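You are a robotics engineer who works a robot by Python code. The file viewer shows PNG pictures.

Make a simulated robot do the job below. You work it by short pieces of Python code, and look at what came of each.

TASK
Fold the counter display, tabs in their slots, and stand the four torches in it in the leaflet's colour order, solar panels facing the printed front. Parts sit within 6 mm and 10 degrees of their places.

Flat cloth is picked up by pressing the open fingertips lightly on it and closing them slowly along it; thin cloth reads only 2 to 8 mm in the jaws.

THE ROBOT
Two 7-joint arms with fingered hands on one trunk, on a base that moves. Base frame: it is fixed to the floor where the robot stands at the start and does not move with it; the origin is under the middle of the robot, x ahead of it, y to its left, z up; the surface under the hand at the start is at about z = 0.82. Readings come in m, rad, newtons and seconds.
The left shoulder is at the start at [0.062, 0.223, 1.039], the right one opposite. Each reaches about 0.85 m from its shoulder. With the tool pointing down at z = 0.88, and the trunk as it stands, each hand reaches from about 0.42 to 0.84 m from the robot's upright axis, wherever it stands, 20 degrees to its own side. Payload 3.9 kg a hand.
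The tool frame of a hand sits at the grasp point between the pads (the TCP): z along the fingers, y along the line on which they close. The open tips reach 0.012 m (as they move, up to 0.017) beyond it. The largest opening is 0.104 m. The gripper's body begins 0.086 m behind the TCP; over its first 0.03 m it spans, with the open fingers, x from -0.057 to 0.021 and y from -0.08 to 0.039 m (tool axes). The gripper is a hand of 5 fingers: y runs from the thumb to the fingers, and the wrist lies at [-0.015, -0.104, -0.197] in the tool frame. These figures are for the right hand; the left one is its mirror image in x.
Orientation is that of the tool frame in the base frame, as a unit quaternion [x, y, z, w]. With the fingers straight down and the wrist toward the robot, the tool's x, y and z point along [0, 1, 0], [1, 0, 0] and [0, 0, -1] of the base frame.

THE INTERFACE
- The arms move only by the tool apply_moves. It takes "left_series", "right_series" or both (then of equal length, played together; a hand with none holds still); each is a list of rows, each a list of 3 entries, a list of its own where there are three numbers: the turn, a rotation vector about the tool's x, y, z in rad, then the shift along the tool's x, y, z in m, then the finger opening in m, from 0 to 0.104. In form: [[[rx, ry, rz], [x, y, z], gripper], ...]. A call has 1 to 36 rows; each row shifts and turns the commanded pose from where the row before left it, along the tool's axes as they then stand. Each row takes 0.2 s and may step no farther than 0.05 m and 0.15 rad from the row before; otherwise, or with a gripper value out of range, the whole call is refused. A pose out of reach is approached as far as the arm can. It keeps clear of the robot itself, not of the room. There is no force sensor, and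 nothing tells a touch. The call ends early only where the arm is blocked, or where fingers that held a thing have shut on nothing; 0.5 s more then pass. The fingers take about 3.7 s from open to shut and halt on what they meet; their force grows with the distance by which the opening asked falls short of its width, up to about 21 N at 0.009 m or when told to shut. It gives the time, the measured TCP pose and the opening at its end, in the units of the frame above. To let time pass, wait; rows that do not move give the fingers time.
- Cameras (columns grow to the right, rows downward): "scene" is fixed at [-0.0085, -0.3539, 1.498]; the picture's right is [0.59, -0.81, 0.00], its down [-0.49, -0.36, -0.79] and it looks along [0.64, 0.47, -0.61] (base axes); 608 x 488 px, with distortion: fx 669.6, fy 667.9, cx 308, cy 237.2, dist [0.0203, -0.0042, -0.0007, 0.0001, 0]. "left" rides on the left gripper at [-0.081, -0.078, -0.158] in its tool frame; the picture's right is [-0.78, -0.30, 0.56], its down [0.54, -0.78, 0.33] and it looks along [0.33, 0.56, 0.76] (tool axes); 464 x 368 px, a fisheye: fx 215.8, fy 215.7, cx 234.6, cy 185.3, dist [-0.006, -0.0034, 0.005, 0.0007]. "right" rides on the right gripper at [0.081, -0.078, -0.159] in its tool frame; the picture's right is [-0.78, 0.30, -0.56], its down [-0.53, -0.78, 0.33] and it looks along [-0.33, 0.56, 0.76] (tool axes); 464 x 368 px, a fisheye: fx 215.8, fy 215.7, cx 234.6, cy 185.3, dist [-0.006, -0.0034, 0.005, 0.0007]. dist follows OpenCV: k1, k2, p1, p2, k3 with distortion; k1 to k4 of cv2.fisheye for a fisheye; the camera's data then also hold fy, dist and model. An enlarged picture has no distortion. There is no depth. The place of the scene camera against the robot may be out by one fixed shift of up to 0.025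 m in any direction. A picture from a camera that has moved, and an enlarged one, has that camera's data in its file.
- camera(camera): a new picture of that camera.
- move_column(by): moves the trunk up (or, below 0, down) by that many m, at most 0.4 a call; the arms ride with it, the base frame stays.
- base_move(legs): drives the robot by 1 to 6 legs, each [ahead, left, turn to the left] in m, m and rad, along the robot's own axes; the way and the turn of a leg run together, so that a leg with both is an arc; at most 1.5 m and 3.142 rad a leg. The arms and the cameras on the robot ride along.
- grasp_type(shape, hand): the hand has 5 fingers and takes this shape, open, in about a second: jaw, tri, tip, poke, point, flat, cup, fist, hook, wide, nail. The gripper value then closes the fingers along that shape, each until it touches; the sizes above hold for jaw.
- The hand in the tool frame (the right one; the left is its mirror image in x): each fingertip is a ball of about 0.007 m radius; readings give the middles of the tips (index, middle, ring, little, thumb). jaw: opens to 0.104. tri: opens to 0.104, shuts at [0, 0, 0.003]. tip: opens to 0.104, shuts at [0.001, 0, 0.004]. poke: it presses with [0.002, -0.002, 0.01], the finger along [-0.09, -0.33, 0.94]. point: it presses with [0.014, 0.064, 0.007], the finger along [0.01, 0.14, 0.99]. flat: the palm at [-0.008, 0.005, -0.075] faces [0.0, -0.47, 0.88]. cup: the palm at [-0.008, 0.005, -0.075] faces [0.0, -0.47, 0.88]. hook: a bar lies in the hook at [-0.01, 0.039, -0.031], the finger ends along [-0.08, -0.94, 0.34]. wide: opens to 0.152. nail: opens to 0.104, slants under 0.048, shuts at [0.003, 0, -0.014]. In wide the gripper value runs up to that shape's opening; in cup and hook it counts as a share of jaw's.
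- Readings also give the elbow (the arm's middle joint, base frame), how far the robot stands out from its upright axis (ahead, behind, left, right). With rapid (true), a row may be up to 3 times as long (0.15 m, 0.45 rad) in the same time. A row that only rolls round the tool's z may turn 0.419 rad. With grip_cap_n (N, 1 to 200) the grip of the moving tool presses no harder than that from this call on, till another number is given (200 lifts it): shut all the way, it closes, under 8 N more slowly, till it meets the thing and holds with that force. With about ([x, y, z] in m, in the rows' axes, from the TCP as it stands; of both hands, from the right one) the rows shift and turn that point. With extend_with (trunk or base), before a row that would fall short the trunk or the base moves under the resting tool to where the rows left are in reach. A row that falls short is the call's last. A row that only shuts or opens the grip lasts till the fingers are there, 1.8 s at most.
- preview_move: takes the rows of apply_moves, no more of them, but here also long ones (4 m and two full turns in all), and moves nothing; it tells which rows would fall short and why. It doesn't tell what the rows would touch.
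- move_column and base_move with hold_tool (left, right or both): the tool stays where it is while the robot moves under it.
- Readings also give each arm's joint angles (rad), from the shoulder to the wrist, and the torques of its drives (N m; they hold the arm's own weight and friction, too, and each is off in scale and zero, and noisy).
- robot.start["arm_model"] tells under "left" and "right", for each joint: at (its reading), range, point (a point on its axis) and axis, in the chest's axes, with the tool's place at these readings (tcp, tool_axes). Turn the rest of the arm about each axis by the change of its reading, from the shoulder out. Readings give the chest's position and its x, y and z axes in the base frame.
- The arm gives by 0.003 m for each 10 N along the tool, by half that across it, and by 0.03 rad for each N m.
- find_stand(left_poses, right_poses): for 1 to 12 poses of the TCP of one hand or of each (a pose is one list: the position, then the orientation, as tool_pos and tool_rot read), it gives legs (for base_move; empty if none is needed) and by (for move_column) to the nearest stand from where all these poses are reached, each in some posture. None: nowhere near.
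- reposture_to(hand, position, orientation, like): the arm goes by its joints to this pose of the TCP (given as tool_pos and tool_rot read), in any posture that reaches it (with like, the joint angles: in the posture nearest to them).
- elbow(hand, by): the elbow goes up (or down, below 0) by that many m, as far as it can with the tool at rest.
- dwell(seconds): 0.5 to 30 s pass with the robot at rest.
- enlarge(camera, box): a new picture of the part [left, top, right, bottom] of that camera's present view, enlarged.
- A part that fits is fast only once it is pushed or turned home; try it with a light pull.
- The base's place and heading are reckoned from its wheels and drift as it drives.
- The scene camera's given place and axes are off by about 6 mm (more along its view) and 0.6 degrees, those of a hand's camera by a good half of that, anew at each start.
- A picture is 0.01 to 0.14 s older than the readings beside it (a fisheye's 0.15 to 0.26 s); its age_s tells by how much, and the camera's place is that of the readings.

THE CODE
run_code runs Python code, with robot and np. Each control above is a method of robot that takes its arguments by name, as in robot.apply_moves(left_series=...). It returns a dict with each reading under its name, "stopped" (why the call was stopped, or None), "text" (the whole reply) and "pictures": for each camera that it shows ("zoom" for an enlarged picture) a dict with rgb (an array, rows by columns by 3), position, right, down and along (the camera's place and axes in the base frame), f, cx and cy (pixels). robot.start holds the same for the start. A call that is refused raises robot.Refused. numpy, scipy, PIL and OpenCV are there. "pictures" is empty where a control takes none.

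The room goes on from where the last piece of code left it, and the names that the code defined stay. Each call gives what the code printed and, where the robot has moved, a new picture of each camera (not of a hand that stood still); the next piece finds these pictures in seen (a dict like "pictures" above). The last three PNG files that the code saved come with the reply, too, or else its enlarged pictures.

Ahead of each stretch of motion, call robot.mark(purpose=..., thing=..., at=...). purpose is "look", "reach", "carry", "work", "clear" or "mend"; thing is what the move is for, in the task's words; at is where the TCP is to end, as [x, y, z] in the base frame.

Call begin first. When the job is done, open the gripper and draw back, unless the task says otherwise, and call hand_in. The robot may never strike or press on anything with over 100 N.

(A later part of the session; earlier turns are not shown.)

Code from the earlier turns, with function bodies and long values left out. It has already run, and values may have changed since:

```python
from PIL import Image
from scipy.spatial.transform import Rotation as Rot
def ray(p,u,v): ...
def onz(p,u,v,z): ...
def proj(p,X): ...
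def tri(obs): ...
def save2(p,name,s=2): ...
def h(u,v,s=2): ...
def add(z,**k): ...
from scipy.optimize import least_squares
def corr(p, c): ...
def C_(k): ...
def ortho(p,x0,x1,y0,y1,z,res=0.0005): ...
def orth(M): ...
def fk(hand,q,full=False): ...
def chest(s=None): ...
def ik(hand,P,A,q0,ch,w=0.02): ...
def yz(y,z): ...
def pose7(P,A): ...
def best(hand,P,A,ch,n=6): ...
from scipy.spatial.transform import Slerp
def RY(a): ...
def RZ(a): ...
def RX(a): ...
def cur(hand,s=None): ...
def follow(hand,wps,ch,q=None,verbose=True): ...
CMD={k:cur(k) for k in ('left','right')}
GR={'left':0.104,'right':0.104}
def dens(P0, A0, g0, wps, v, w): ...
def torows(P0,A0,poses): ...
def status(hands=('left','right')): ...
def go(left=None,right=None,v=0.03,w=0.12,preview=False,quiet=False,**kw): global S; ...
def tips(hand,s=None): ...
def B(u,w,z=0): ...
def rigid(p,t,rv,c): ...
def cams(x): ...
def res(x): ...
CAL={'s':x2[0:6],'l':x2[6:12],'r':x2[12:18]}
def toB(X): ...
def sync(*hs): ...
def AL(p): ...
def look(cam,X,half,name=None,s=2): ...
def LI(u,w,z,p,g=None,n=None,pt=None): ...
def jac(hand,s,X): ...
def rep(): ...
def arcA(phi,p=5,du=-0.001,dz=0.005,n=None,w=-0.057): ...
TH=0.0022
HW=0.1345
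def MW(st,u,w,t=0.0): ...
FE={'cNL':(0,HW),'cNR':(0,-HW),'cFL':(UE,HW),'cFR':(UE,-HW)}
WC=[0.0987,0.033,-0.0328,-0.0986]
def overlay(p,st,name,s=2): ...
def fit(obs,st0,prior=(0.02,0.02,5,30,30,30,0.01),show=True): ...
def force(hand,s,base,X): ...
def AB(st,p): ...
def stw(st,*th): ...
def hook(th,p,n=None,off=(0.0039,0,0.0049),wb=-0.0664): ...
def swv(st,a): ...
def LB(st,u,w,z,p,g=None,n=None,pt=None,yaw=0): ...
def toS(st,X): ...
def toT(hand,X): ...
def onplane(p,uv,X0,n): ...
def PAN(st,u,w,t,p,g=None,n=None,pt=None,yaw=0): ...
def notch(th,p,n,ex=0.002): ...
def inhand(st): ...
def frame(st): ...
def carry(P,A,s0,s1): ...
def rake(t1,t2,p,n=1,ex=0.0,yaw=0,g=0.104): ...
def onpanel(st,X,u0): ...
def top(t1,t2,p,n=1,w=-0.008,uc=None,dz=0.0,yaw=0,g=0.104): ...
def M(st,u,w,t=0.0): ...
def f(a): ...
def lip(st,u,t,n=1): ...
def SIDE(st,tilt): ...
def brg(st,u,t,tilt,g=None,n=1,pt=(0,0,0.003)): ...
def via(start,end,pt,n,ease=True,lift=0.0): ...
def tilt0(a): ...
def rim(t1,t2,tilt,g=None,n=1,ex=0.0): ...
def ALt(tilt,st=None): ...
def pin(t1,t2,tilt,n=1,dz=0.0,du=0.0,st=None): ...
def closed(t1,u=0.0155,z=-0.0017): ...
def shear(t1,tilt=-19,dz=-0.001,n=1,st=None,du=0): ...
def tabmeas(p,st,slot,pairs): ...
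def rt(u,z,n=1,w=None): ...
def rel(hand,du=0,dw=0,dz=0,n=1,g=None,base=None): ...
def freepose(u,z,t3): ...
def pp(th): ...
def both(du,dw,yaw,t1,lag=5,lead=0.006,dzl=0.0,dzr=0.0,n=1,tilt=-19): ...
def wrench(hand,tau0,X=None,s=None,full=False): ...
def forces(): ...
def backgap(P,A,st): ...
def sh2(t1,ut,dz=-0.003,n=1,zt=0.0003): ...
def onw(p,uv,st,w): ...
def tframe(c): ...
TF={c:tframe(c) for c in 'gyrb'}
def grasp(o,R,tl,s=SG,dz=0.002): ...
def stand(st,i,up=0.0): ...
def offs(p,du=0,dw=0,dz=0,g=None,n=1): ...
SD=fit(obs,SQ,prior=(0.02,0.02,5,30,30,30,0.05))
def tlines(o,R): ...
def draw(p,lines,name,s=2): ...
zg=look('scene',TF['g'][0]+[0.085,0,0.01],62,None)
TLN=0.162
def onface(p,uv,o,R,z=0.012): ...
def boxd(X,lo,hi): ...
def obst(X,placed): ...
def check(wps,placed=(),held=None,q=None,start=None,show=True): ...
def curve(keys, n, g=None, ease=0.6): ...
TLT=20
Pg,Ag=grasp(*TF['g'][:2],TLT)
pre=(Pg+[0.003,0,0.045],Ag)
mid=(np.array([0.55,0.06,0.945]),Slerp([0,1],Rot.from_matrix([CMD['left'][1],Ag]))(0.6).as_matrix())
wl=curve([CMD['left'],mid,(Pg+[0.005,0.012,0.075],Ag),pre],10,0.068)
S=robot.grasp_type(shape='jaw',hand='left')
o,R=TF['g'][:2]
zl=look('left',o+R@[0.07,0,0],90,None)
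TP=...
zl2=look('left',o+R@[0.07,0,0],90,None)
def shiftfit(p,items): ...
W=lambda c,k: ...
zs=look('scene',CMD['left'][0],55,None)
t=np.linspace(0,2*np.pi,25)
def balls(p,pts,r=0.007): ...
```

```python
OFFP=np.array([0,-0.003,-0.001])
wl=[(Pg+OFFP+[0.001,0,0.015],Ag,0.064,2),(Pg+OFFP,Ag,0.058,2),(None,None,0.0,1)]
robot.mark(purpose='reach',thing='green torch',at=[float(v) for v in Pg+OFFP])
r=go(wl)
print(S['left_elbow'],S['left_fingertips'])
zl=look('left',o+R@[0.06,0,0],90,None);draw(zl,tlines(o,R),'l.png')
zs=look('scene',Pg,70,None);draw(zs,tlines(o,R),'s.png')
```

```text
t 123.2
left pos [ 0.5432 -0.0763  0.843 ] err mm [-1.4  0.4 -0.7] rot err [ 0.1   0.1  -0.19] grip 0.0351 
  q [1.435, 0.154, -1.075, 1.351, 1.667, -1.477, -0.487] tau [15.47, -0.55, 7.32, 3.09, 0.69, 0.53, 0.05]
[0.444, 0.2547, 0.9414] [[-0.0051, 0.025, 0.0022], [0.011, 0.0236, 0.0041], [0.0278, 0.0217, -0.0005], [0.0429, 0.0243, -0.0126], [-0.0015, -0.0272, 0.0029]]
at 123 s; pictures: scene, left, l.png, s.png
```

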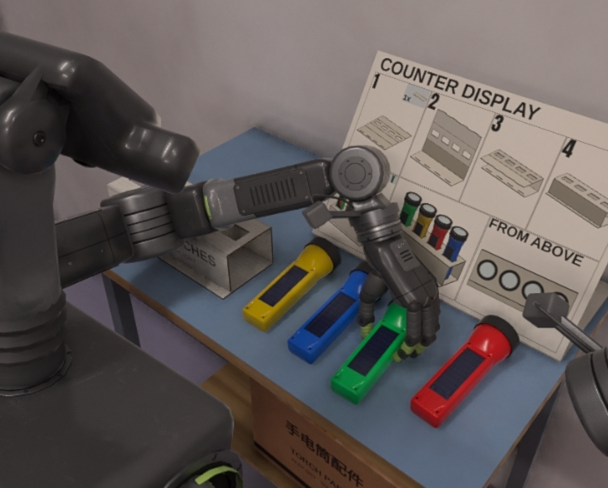

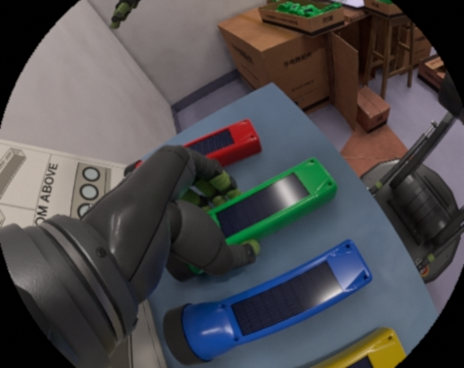

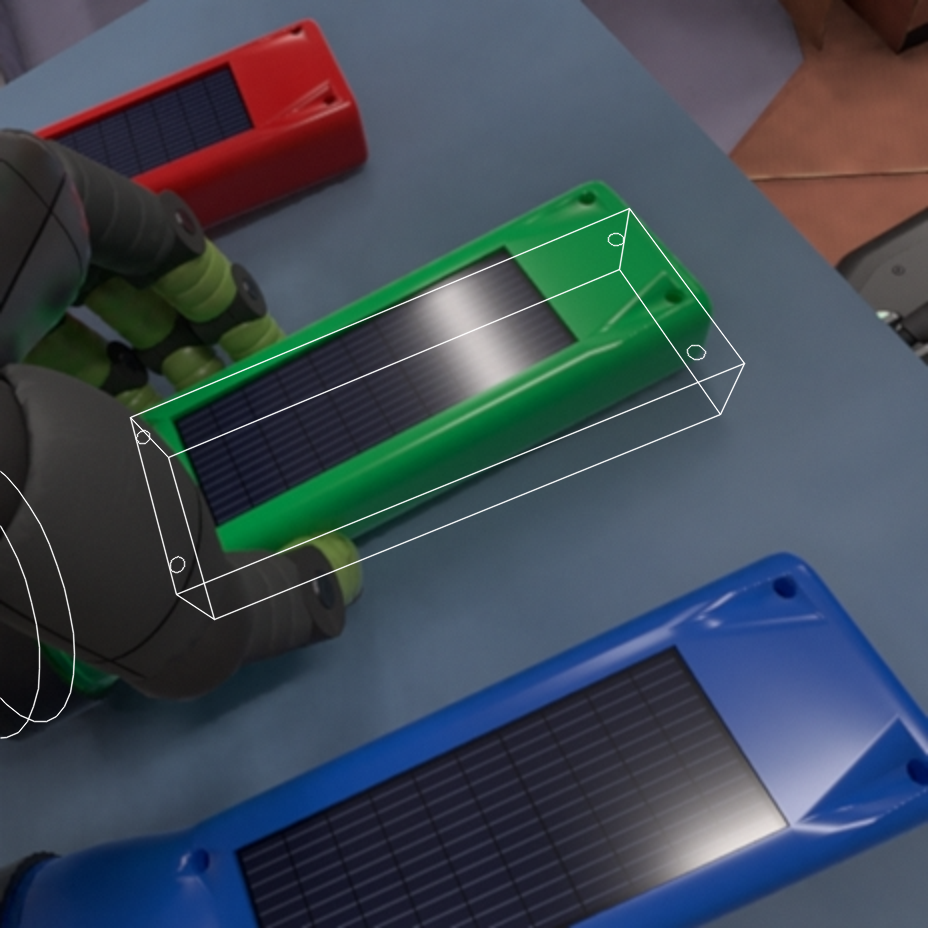

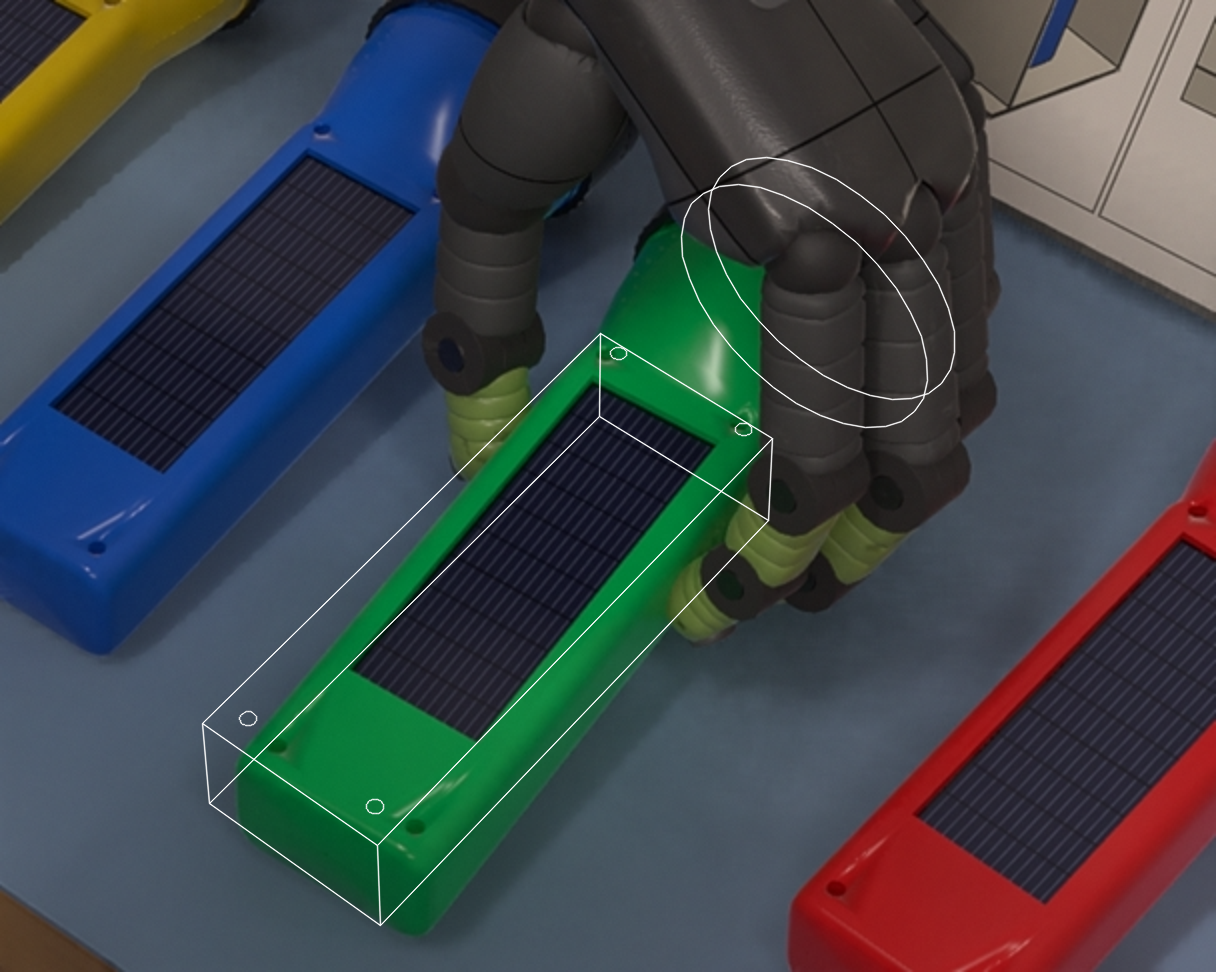

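```python
def tfit(obs,o0,R0,sp=0.01,sr=0.15):
    def pose(x): return o0+x[:3],Rot.from_rotvec(x[3:6]).as_matrix()@R0
    def f(x):
        o,R=pose(x);r=[]
        for k,(p,d) in enumerate(obs):
            for n,uv in d.items():
                c,dr=ray(p,*h(*uv));r+=list(np.cross(o+R@TP[n]-c-(x[6:9] if k else 0),dr)/0.0003)
        f.n=len(r);return np.r_[r,x[:3]/sp,x[3:6]/sr,x[6:9]/0.003]
    s=least_squares(f,np.zeros(9),x_scale=[.001]*3+[.01]*3+[.001]*3)
    print('res',(np.linalg.norm(s.fun[:f.n].reshape(-1,3),axis=1)*0.3).round(1),'cam2 shift',s.x[6:9],'+-',np.sqrt(np.diag(np.linalg.inv(s.jac.T@s.jac)))[:6])
    return pose(s.x)
def inhand(o,R):
    P,A=cur('left');H=(A.T@(o-P),A.T@R)
    P0,A0=grasp(np.zeros(3),np.eye(3),TLT)
    print('grip point in torch',R.T@(P-o),'turn vs nominal (torch axes, deg)',np.degrees(Rot.from_matrix(A0@H[1]).as_rotvec()).round(1));return H
og,Rg_=tfit([(zl,{'TL':(673,297),'TR':(586,199),'pTL':(578,341),'pTR':(503,246),'pHR':(173,421),'pHL':(217,527)}),(zs,{'TL':(279,747),'TR':(415,827),'pTL':(350,669),'pTR':(476,741),'pHR':(715,445),'pHL':(593,381),'HL':(609,353)})],o,R)
HG=inhand(og,Rg_)
def hold(o,R,H): A=R@H[1].T;return (o-A@H[0],A)
def carrypath(i,H,up=0.095,n=20):
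    P0,A0=CMD['left'];E=hold(*stand(SD,i,up),H);sl=Slerp([0,1],Rot.from_matrix([A0,E[1]]))
    y0,y1=P0[1],E[0][1];ye=min(0.13,y0+0.6*(y1-y0))
    f=(ye-y0)/(y1-y0)
    keys=[(P0,A0),(P0+[0,0.002,0.045],sl(0.02).as_matrix()),(np.array([P0[0]+(E[0][0]-P0[0])*f,ye,0.995]),sl(0.15+0.75*f).as_matrix()),E]
    return curve(keys,n)
wl=carrypath(0,HG,n=18)
q=check(wl,held=HG)
dn=[hold(*stand(SD,0,0),HG)+(None,4)]
check(dn,q=q,start=wl[-1])
go(wl+dn,preview=True)
```

```text
res [0.1 0.1 0.2 0.  0.5 0.3 0.3 0.2 0.2 0.5 0.3 0.3 0.5] cam2 shift [-0.0004 -0.0028 -0.002 ] +- [0.0001 0.0003 0.0005 0.0108 0.0039 0.0022]
grip point in torch [0.0935 0.001  0.001 ] turn vs nominal (torch axes, deg) [1.2 0.4 5.4]
18 rows; max step 0.04 0.118 dq 0.35 ik err 0.0 q [ 1.17  1.77 -0.89  1.92  2.62 -0.66 -2.42] elbow [0.1  0.55 1.08] 
  near: {('upper', 'disp'): (np.float64(0.04), 0), ('elbow', 'disp'): (np.float64(0.03), 0), ('fore', 'disp'): (np.float64(0.042), 0), ('torch', 'disp'): (np.float64(0.021), 17)}
4 rows; max step 0.024 0.0 dq 0.11 ik err 0.0 q [ 1.2   1.74 -1.2   1.94  2.86 -0.53 -2.84] elbow [0.1  0.55 1.07] 
  near: {('hand', 'disp'): (np.float64(0.031), 3)}
22 rows; every row is in reach
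left fingertips at the last pose, as now bent (base frame): [[0.567, 0.371, 0.906], [0.574, 0.37, 0.921], [0.576, 0.371, 0.939], [0.569, 0.367, 0.957], [0.573, 0.422, 0.914]]
at 123 s; pictures: scene
```

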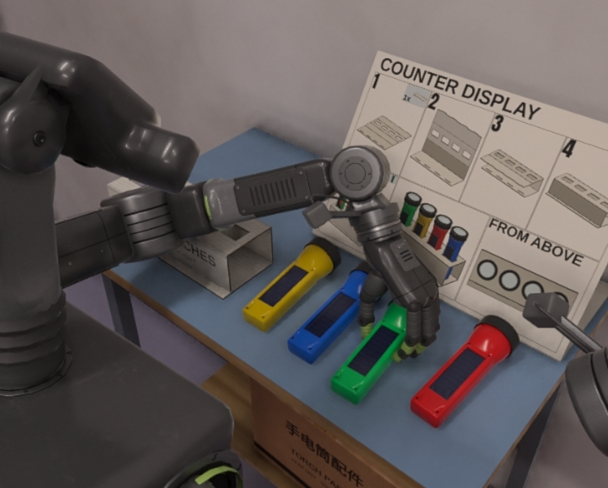

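```python
wl=carrypath(0,HG,up=0.088,n=18)
check(wl,held=HG)
robot.mark(purpose='carry',thing='green torch',at=[float(v) for v in dn[0][0]])
r=go(wl)
def holelines(st,i): return [np.array([MW(st,*FE['h%d%s'%(i+1,c)],TH) for c in ('NL','FL','FR','NR','NL')])]
def hover_look(i,H):
    global zl,zs,oh,Rh_
    P,A=cur('left');oh,Rh_=P+A@H[0],A@H[1]
    zl=look('left',oh+[0,0,0.015],105,'l.png')
    zs=look('scene',oh+[0,-0.02,0.0],90,None);draw(zs,tlines(oh,Rh_)+holelines(SD,i),'s.png')
hover_look(0,HG)
```

```text
18 rows; max step 0.04 0.118 dq 0.36 ik err 0.0 q [ 1.18  1.77 -0.91  1.93  2.64 -0.65 -2.45] elbow [0.1  0.55 1.08] 
  near: {('upper', 'disp'): (np.float64(0.04), 0), ('elbow', 'disp'): (np.float64(0.03), 0), ('fore', 'disp'): (np.float64(0.042), 0), ('torch', 'disp'): (np.float64(0.014), 17)}
t 127.4
left pos [0.5698 0.3954 1.0022] err mm [ 1.1  1.  -0.9] rot err [0.24 0.03 0.26] grip 0.0329 
  q [1.084, 1.812, -0.827, 1.976, 2.669, -0.607, -2.459] tau [4.92, 8.71, 8.29, -0.55, 0.7, 0.74, 0.06]
at 127 s; pictures: scene, left, l.png, s.png
```

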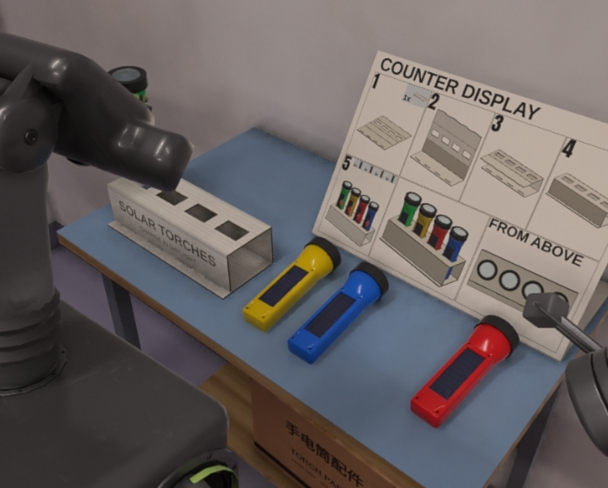

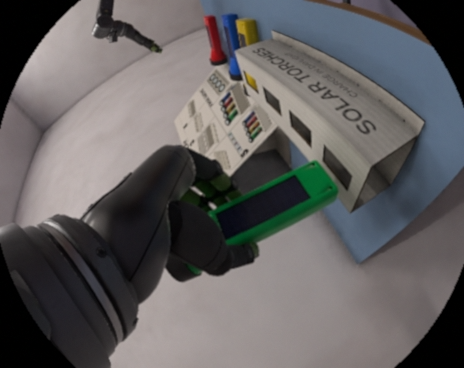

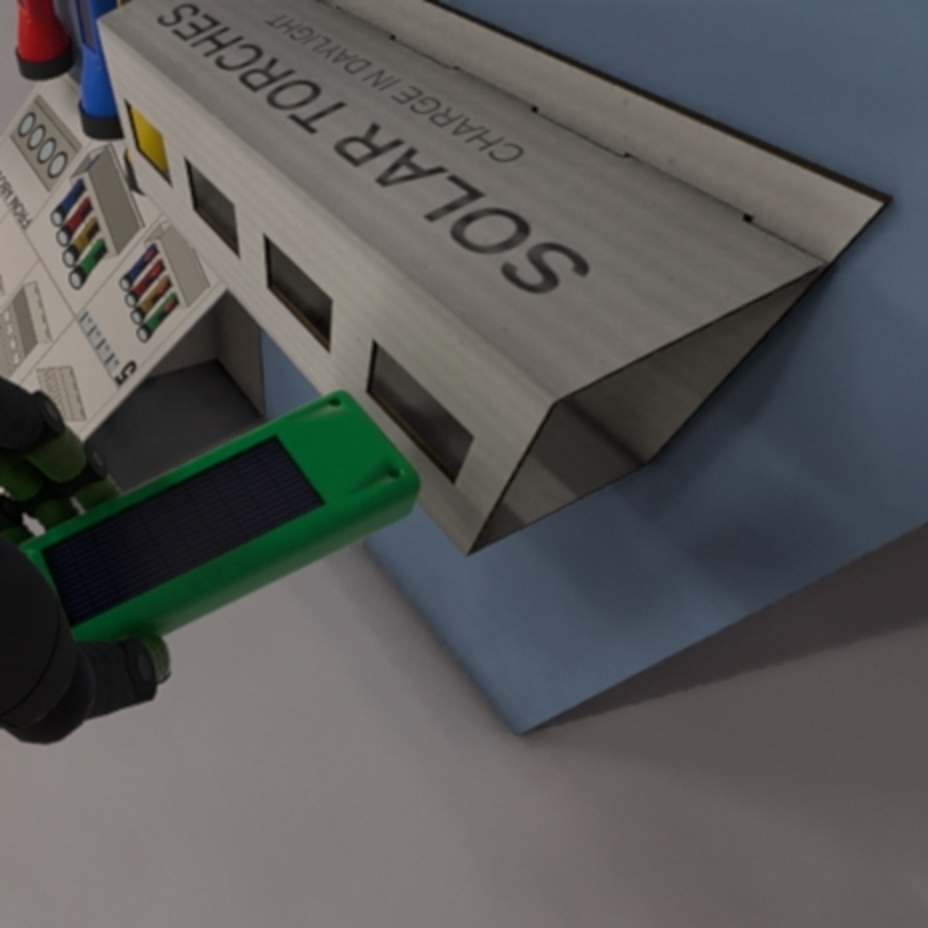

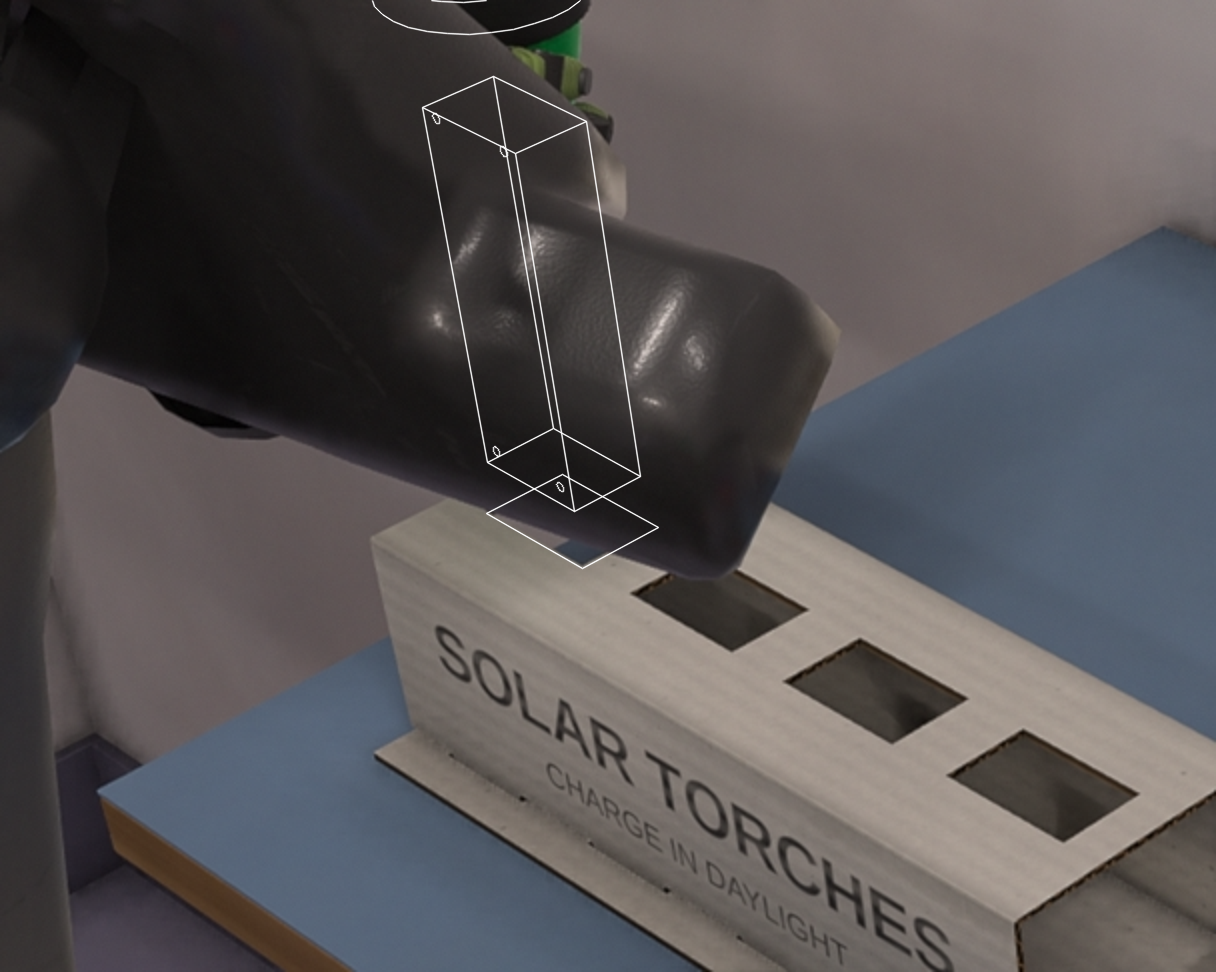

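```python
def bright(p,name,g=0.65):
    a=(255*(p['rgb']/255.)**g).astype(np.uint8);Image.fromarray(a).resize((a.shape[1]*2,a.shape[0]*2),Image.BICUBIC).save(name)
def close_look():
    global za,zb
    za=look('left',oh+[0,0,0.002],45,None);bright(za,'a.png')
    zb=look('left',oh+Rh_@[0.1,0,0.012],40,None);bright(zb,'b.png')
close_look()
```

```text
at 127 s; pictures: a.png, b.png
```

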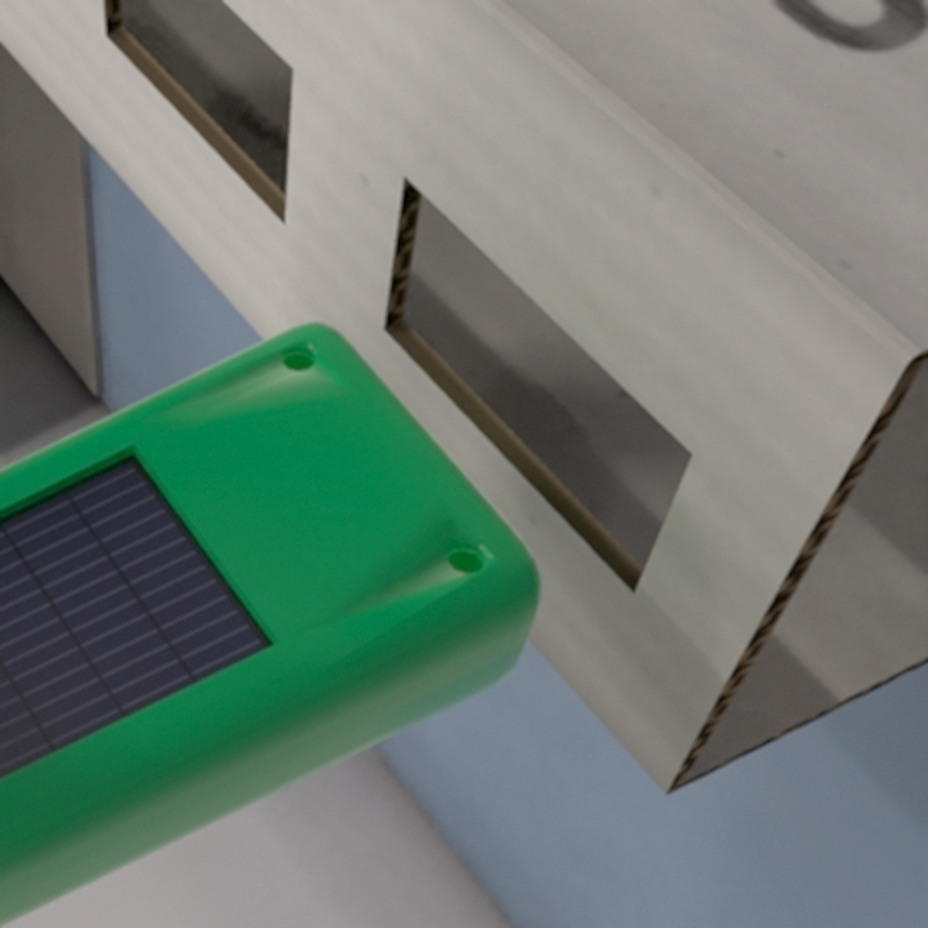

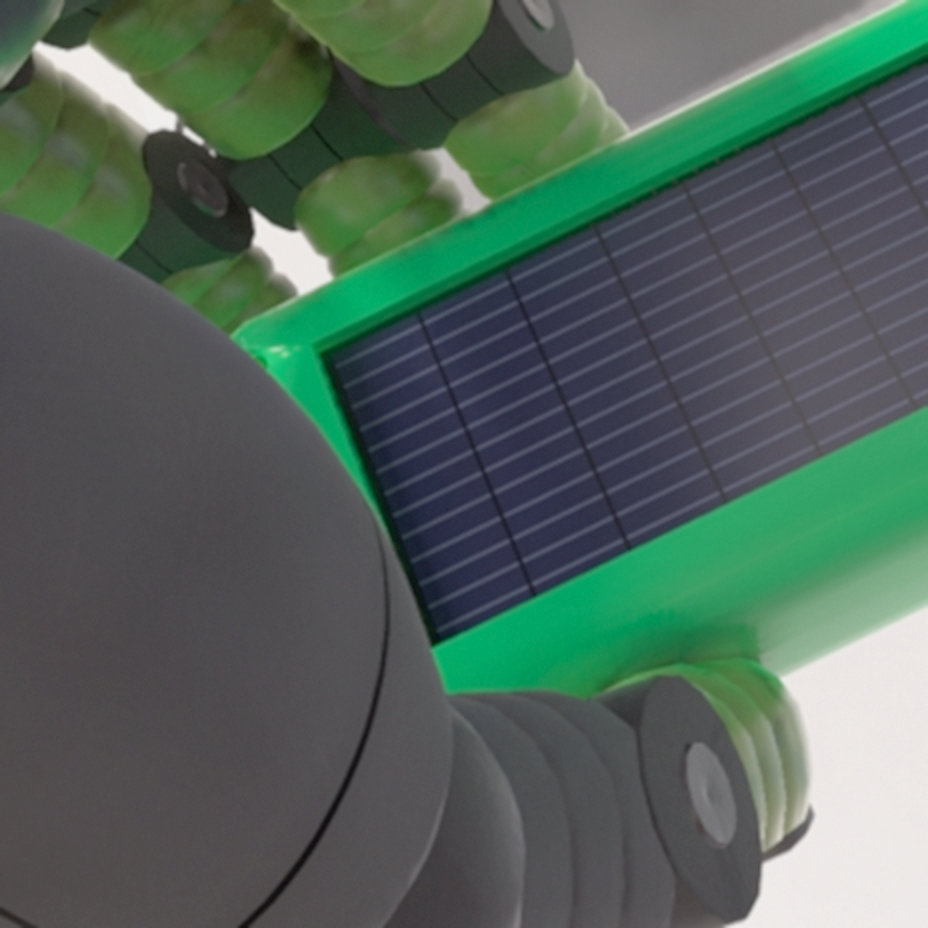

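```python
def rigidfit(items,c0,sp=0.02,sr=0.2):
    def f(x):
        Rr=Rot.from_rotvec(x[3:]).as_matrix();r=[]
        for p,X,uv in items:
            c,d=ray(p,*h(*uv));Y=c0+x[:3]+Rr@(X-c0)-c;r+=list(np.cross(Y/np.linalg.norm(Y),d)*p['f']*2/1.5)
        f.n=len(r);return np.r_[r,x[:3]/sp,x[3:]/sr]
    s=least_squares(f,np.zeros(6),x_scale=[.001]*3+[.01]*3)
    print(' res px',(np.linalg.norm(s.fun[:f.n].reshape(-1,3),axis=1)*1.5).round(1),'\n shift mm',(s.x[:3]*1000).round(1),'deg',np.degrees(s.x[3:]).round(2),'+-',(np.sqrt(np.diag(np.linalg.inv(s.jac.T@s.jac)))*np.r_[[1000]*3,[57.3]*3]).round(2))
    return s.x[:3],Rot.from_rotvec(s.x[3:]).as_matrix()
def relpose(i,dobs,tobs):
    hc=MW(SD,0.22,WC[i],TH)
    it=[(p,MW(SD,*FE[n.rstrip('o')],TH if n.endswith('o') else 0),uv) for p,d in dobs for n,uv in d.items()]
    dt,dR=rigidfit(it,hc,sr=0.008)
    tt,tR=rigidfit([(p,oh+Rh_@TP[n],uv) for p,d in tobs for n,uv in d.items()],oh)
    o=hc+dR.T@(oh+tt-hc-dt);R=dR.T@tR@Rh_       # torch in the frame where the display sits at SD
    o0,R0_=stand(SD,i);Rf=frame(SD)[0]
    print('tail vs place (u,w,z) mm',(Rf.T@(o-o0)*1000).round(1),'turn (u,w,z) deg',np.degrees(Rf.T@Rot.from_matrix(R@R0_.T).as_rotvec()).round(1))
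    P,A=CMD['left'];return (A.T@(o-P),A.T@R),(oh+tt,tR@Rh_)
HC,tv=relpose(0,[(za,{'h1FRo':(404,176),'h1NRo':(384,328),'h1NLo':(635,593),'h1FLo':(693,455),'h2FLo':(293,68),'h2NLo':(284,224),'h2NRo':(104,33),'k2Lo':(668,795)}),
 (zl,{'cNL':(886,200),'h2FRo':(263,232),'h3FRo':(185,156),'h3FLo':(235,204),'h3NLo':(240,258),'h3NRo':(192,207),'h4FRo':(124,98),'h4NLo':(172,189),'k3Ro':(99,21)})],
 [(za,{'TR':(299,358),'TL':(466,560),'pTR':(135,447),'pTL':(274,644)}),(zb,{'pHR':(313,347),'pHL':(432,648)})])
_=inhand(*tv)
draw(za,tlines(*tv),'a.png')
```

```text
res px [1.5 0.5 1.  1.  0.5 1.5 1.2 1.4 0.9 0.3 1.8 0.4 1.5 2.1 1.4 0.9 2.2] 
 shift mm [ 0.9 -2.7  1.8] deg [ 0.25  0.39 -0.15] +- [0.35 0.21 0.21 0.1  0.2  0.12]
 res px [0.9 0.9 3.1 2.5 1.5 0.9] 
 shift mm [-0.1  1.4  2.2] deg [ 0.89 -1.16 -2.03] +- [0.38 0.25 0.07 0.23 0.44 0.52]
tail vs place (u,w,z) mm [-0.4  5.6 87.5] turn (u,w,z) deg [ 1.  -1.5 -1.6]
grip point in torch [ 0.0913  0.0011 -0.001 ] turn vs nominal (torch axes, deg) [-0.7 -0.8  4.4]
at 127 s; pictures: a.png
```

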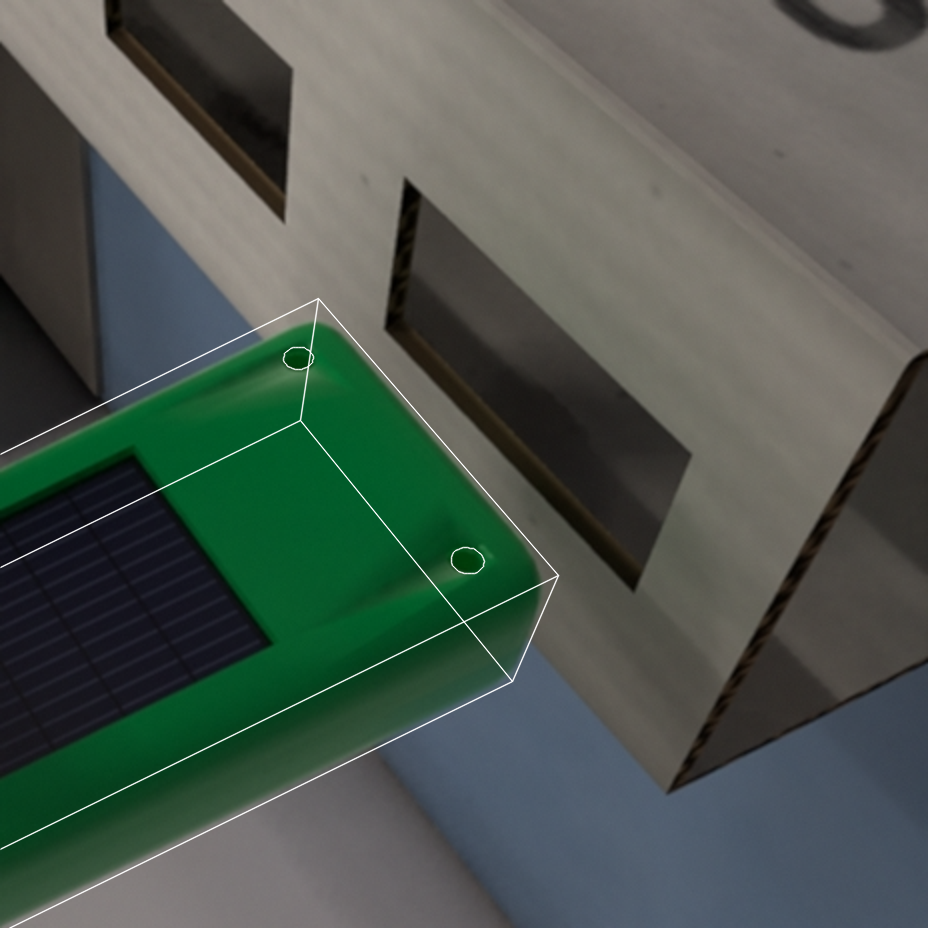

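```python
def at(i,up,H,n=1,g=None): return hold(*stand(SD,i,up),H)+(g,n)
wl=[at(0,0.080,HC),at(0,0.0715,HC)]
r=go(wl)
TL0=np.array(S['left_joint torques'])
oh,Rh_=stand(SD,0,0.0715)
za=look('left',oh+[0,0,0.004],45,None);bright(za,'a.png')
```

```text
t 128.3
left pos [0.5707 0.3899 0.9879] err mm [-0.7 -0.3  0.8] rot err [-0.1  -0.19 -0.08] grip 0.0329 
  q [1.066, 1.806, -0.852, 2.002, 2.66, -0.555, -2.438] tau [5.21, 8.97, 8.27, -0.27, 0.7, 0.74, 0.05]
at 128 s; pictures: scene, left, a.png
```

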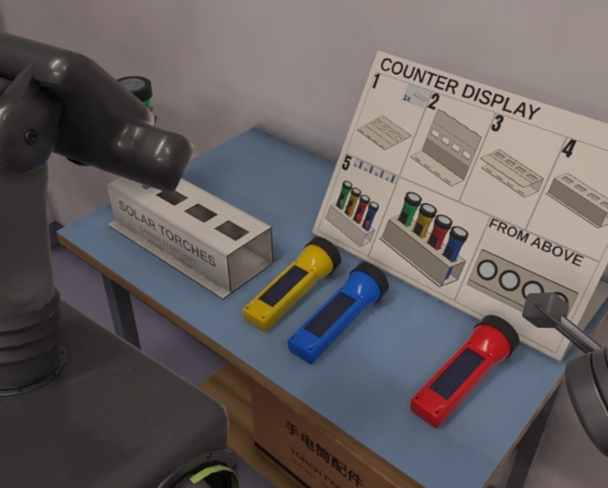

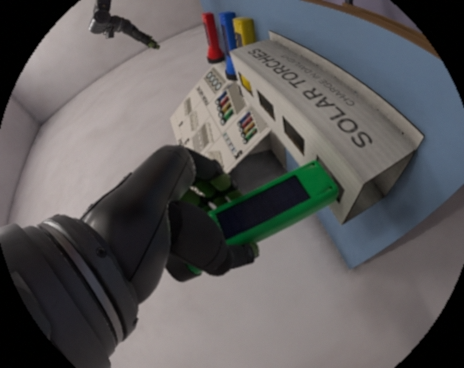

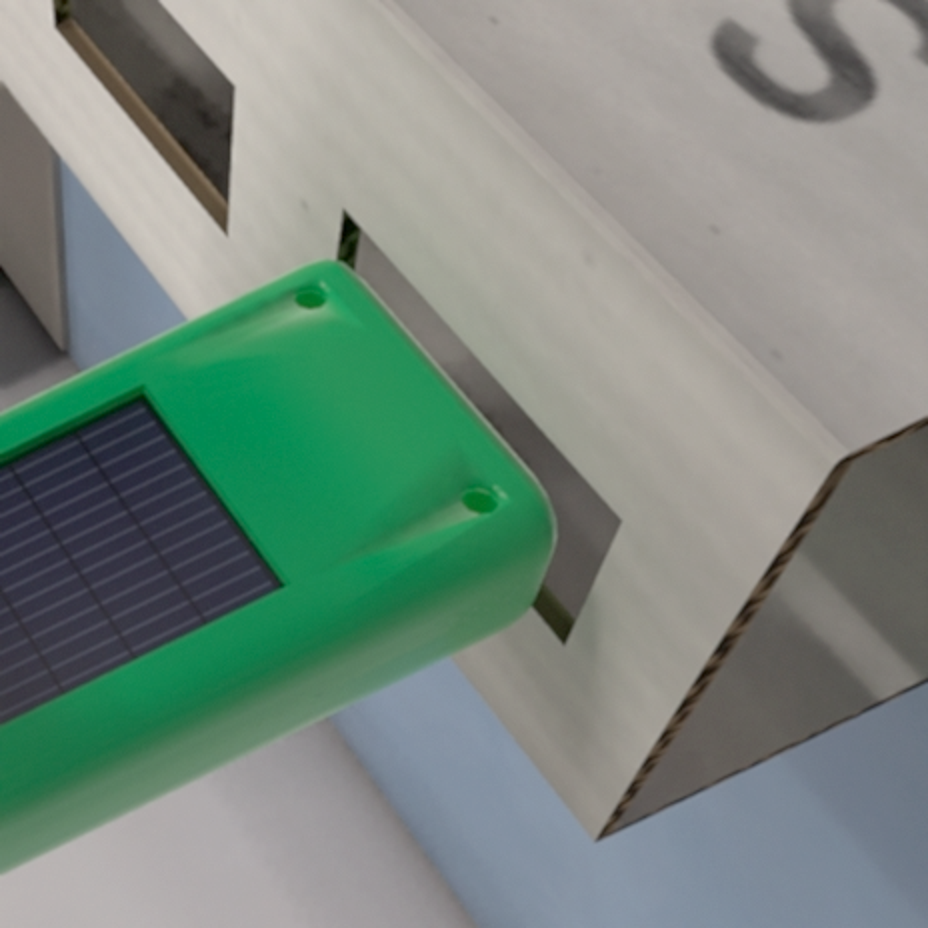

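```python
HM=inhand(*tv) if False else _
P,A=cur('left');oh,Rh_=P+A@HM[0],A@HM[1]
def relpose2(i,dobs,HM):
    P,A=cur('left');ot,Rt_=P+A@HM[0],A@HM[1]
    hc=MW(SD,0.22,WC[i],TH)
    it=[(p,MW(SD,*FE[n.rstrip('o')],TH if n.endswith('o') else 0),uv) for p,d in dobs for n,uv in d.items()]
    dt,dR=rigidfit(it,hc,sp=0.004,sr=0.005)
    o=hc+dR.T@(ot-hc-dt);R=dR.T@Rt_;o0,R0_=stand(SD,i);Rf=frame(SD)[0]
    print('tail vs place (u,w,z) mm',(Rf.T@(o-o0)*1000).round(1),'turn (u,w,z) deg',np.degrees(Rf.T@Rot.from_matrix(R@R0_.T).as_rotvec()).round(1))
    P,A=CMD['left'];return (A.T@(o-P),A.T@R)
HC2=relpose2(0,[(za,{'h1FRo':(342,208),'h1NLo':(565,646),'h1FLo':(622,521),'h2FLo':(235,86),'h2NLo':(227,239),'h2NRo':(54,25),'k2Lo':(597,843)})],HM)
draw(za,tlines(oh,Rh_),'a.png')
```

```text
res px [2.4 0.9 1.  0.1 2.5 2.  1.9] 
 shift mm [-0.8 -2.5 -1. ] deg [ 0.05  0.63 -0.02] +- [0.37 0.21 0.2  0.12 0.18 0.14]
tail vs place (u,w,z) mm [ 0.6 -2.1 76.1] turn (u,w,z) deg [-0.1 -0.5 -0.5]
at 128 s; pictures: a.png
```

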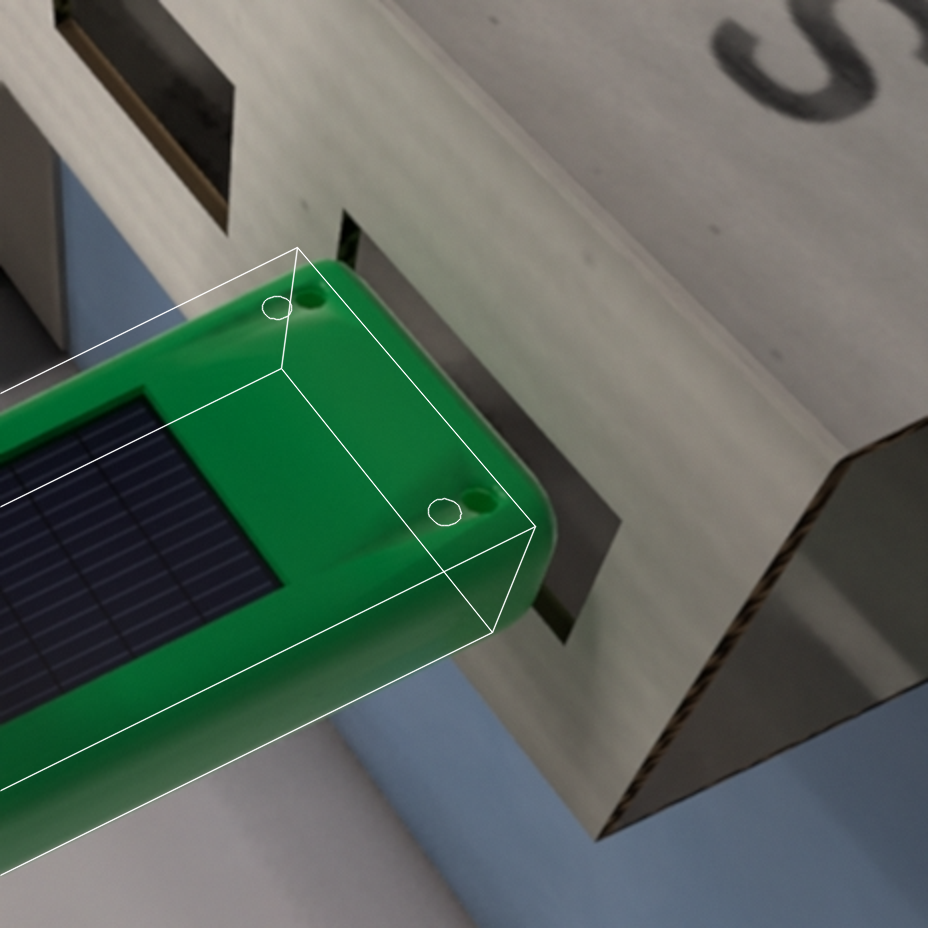

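```python
def campose(p=None):
    p=corr(robot.camera(camera='left')['pictures']['left'],CAL['l']);return np.array(p['position']),np.array([p['right'],p['down'],p['along']]).T
def tcpcam():
    # TCP pose that belongs to the left camera's present reading
    r=robot.camera(camera='left');return cur('left',r) if 'left_tool_pos' in r else None
print(tcpcam(),cur('left'))
zb=look('left',oh+Rh_@[0.1,0,0.012],40,None);bright(zb,'b.png')
print(za['position'],zb['position'])
```

```text
None (array([0.5707, 0.3899, 0.9879]), array([[ 0.3525, -0.0598,  0.9339],
       [-0.0915, -0.9954, -0.0292],
       [ 0.9313, -0.0752, -0.3563]]))
[0.3967 0.4789 0.9747] [0.3967 0.4789 0.9747]
at 128 s; pictures: b.png
```

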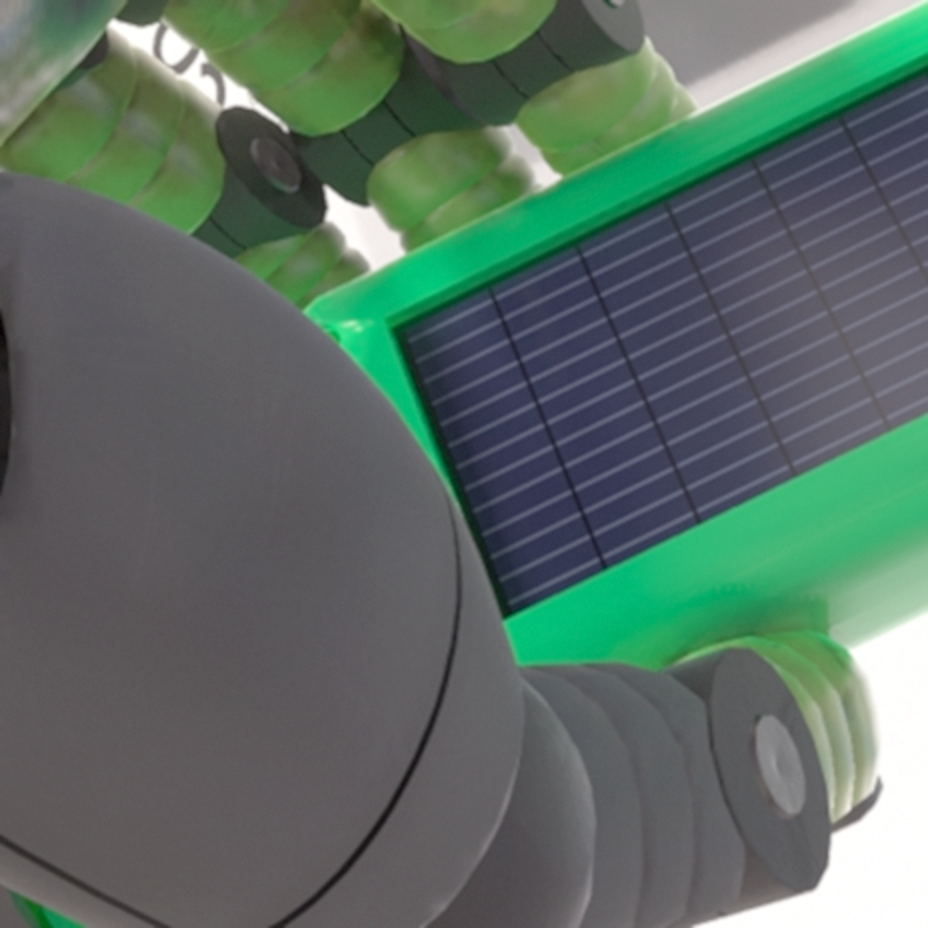

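```python
HC2,tv=relpose(0,[(za,{'h1FRo':(342,208),'h1NLo':(565,646),'h1FLo':(622,521),'h2FLo':(235,86),'h2NLo':(227,239),'h2NRo':(54,25),'k2Lo':(597,843)})],
 [(za,{'TR':(311,297),'TL':(480,500),'pTR':(145,386),'pTL':(286,586)}),(zb,{'pHR':(386,322),'pHL':(503,621)})])
```

```text
res px [2.  0.8 0.4 0.3 2.7 1.6 1.3] 
 shift mm [-0.8 -2.4 -1. ] deg [ 0.09  0.81 -0.03] +- [0.38 0.21 0.2  0.13 0.2  0.15]
 res px [1.  1.1 2.9 2.2 1.1 0.6] 
 shift mm [-0.6  1.1 -3.4] deg [0.23 0.22 0.27] +- [0.39 0.24 0.07 0.23 0.44 0.52]
tail vs place (u,w,z) mm [ 0.  -1.1 72.6] turn (u,w,z) deg [ 0.1 -0.4 -0.2]
at 128 s; pictures: none, as the robot has not moved
```

```python
def insert(i,H):
    wl=[at(i,0.066,H),at(i,0.05,H),at(i,0.026,H),at(i,0.008,H),at(i,0.001,H),at(i,-0.001,H)]
    r=go(wl);print('force',wrench('left',TL0)[0].round(1));return r
r=insert(0,HC2)
oh,Rh_=stand(SD,0,0)
zl=look('left',oh+[0,0,0.06],105,None);bright(zl,'l.png')
zs=look('scene',oh+[0,-0.02,0.07],90,None);draw(zs,tlines(oh,Rh_)+holelines(SD,1)+holelines(SD,3),'s.png')
```

```text
t 129.9
left pos [0.5719 0.3913 0.9155] err mm [-0.2 -0.1  2. ] rot err [-0.12 -0.15 -0.16] grip 0.0331 
  q [1.361, 1.747, -1.311, 1.998, 2.684, -0.485, -2.63] tau [2.23, 4.75, 4.57, 0.06, 0.1, 0.04, 0.17]
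force [  9.7  -4.6 -10.4]
at 130 s; pictures: scene, left, l.png, s.png
```

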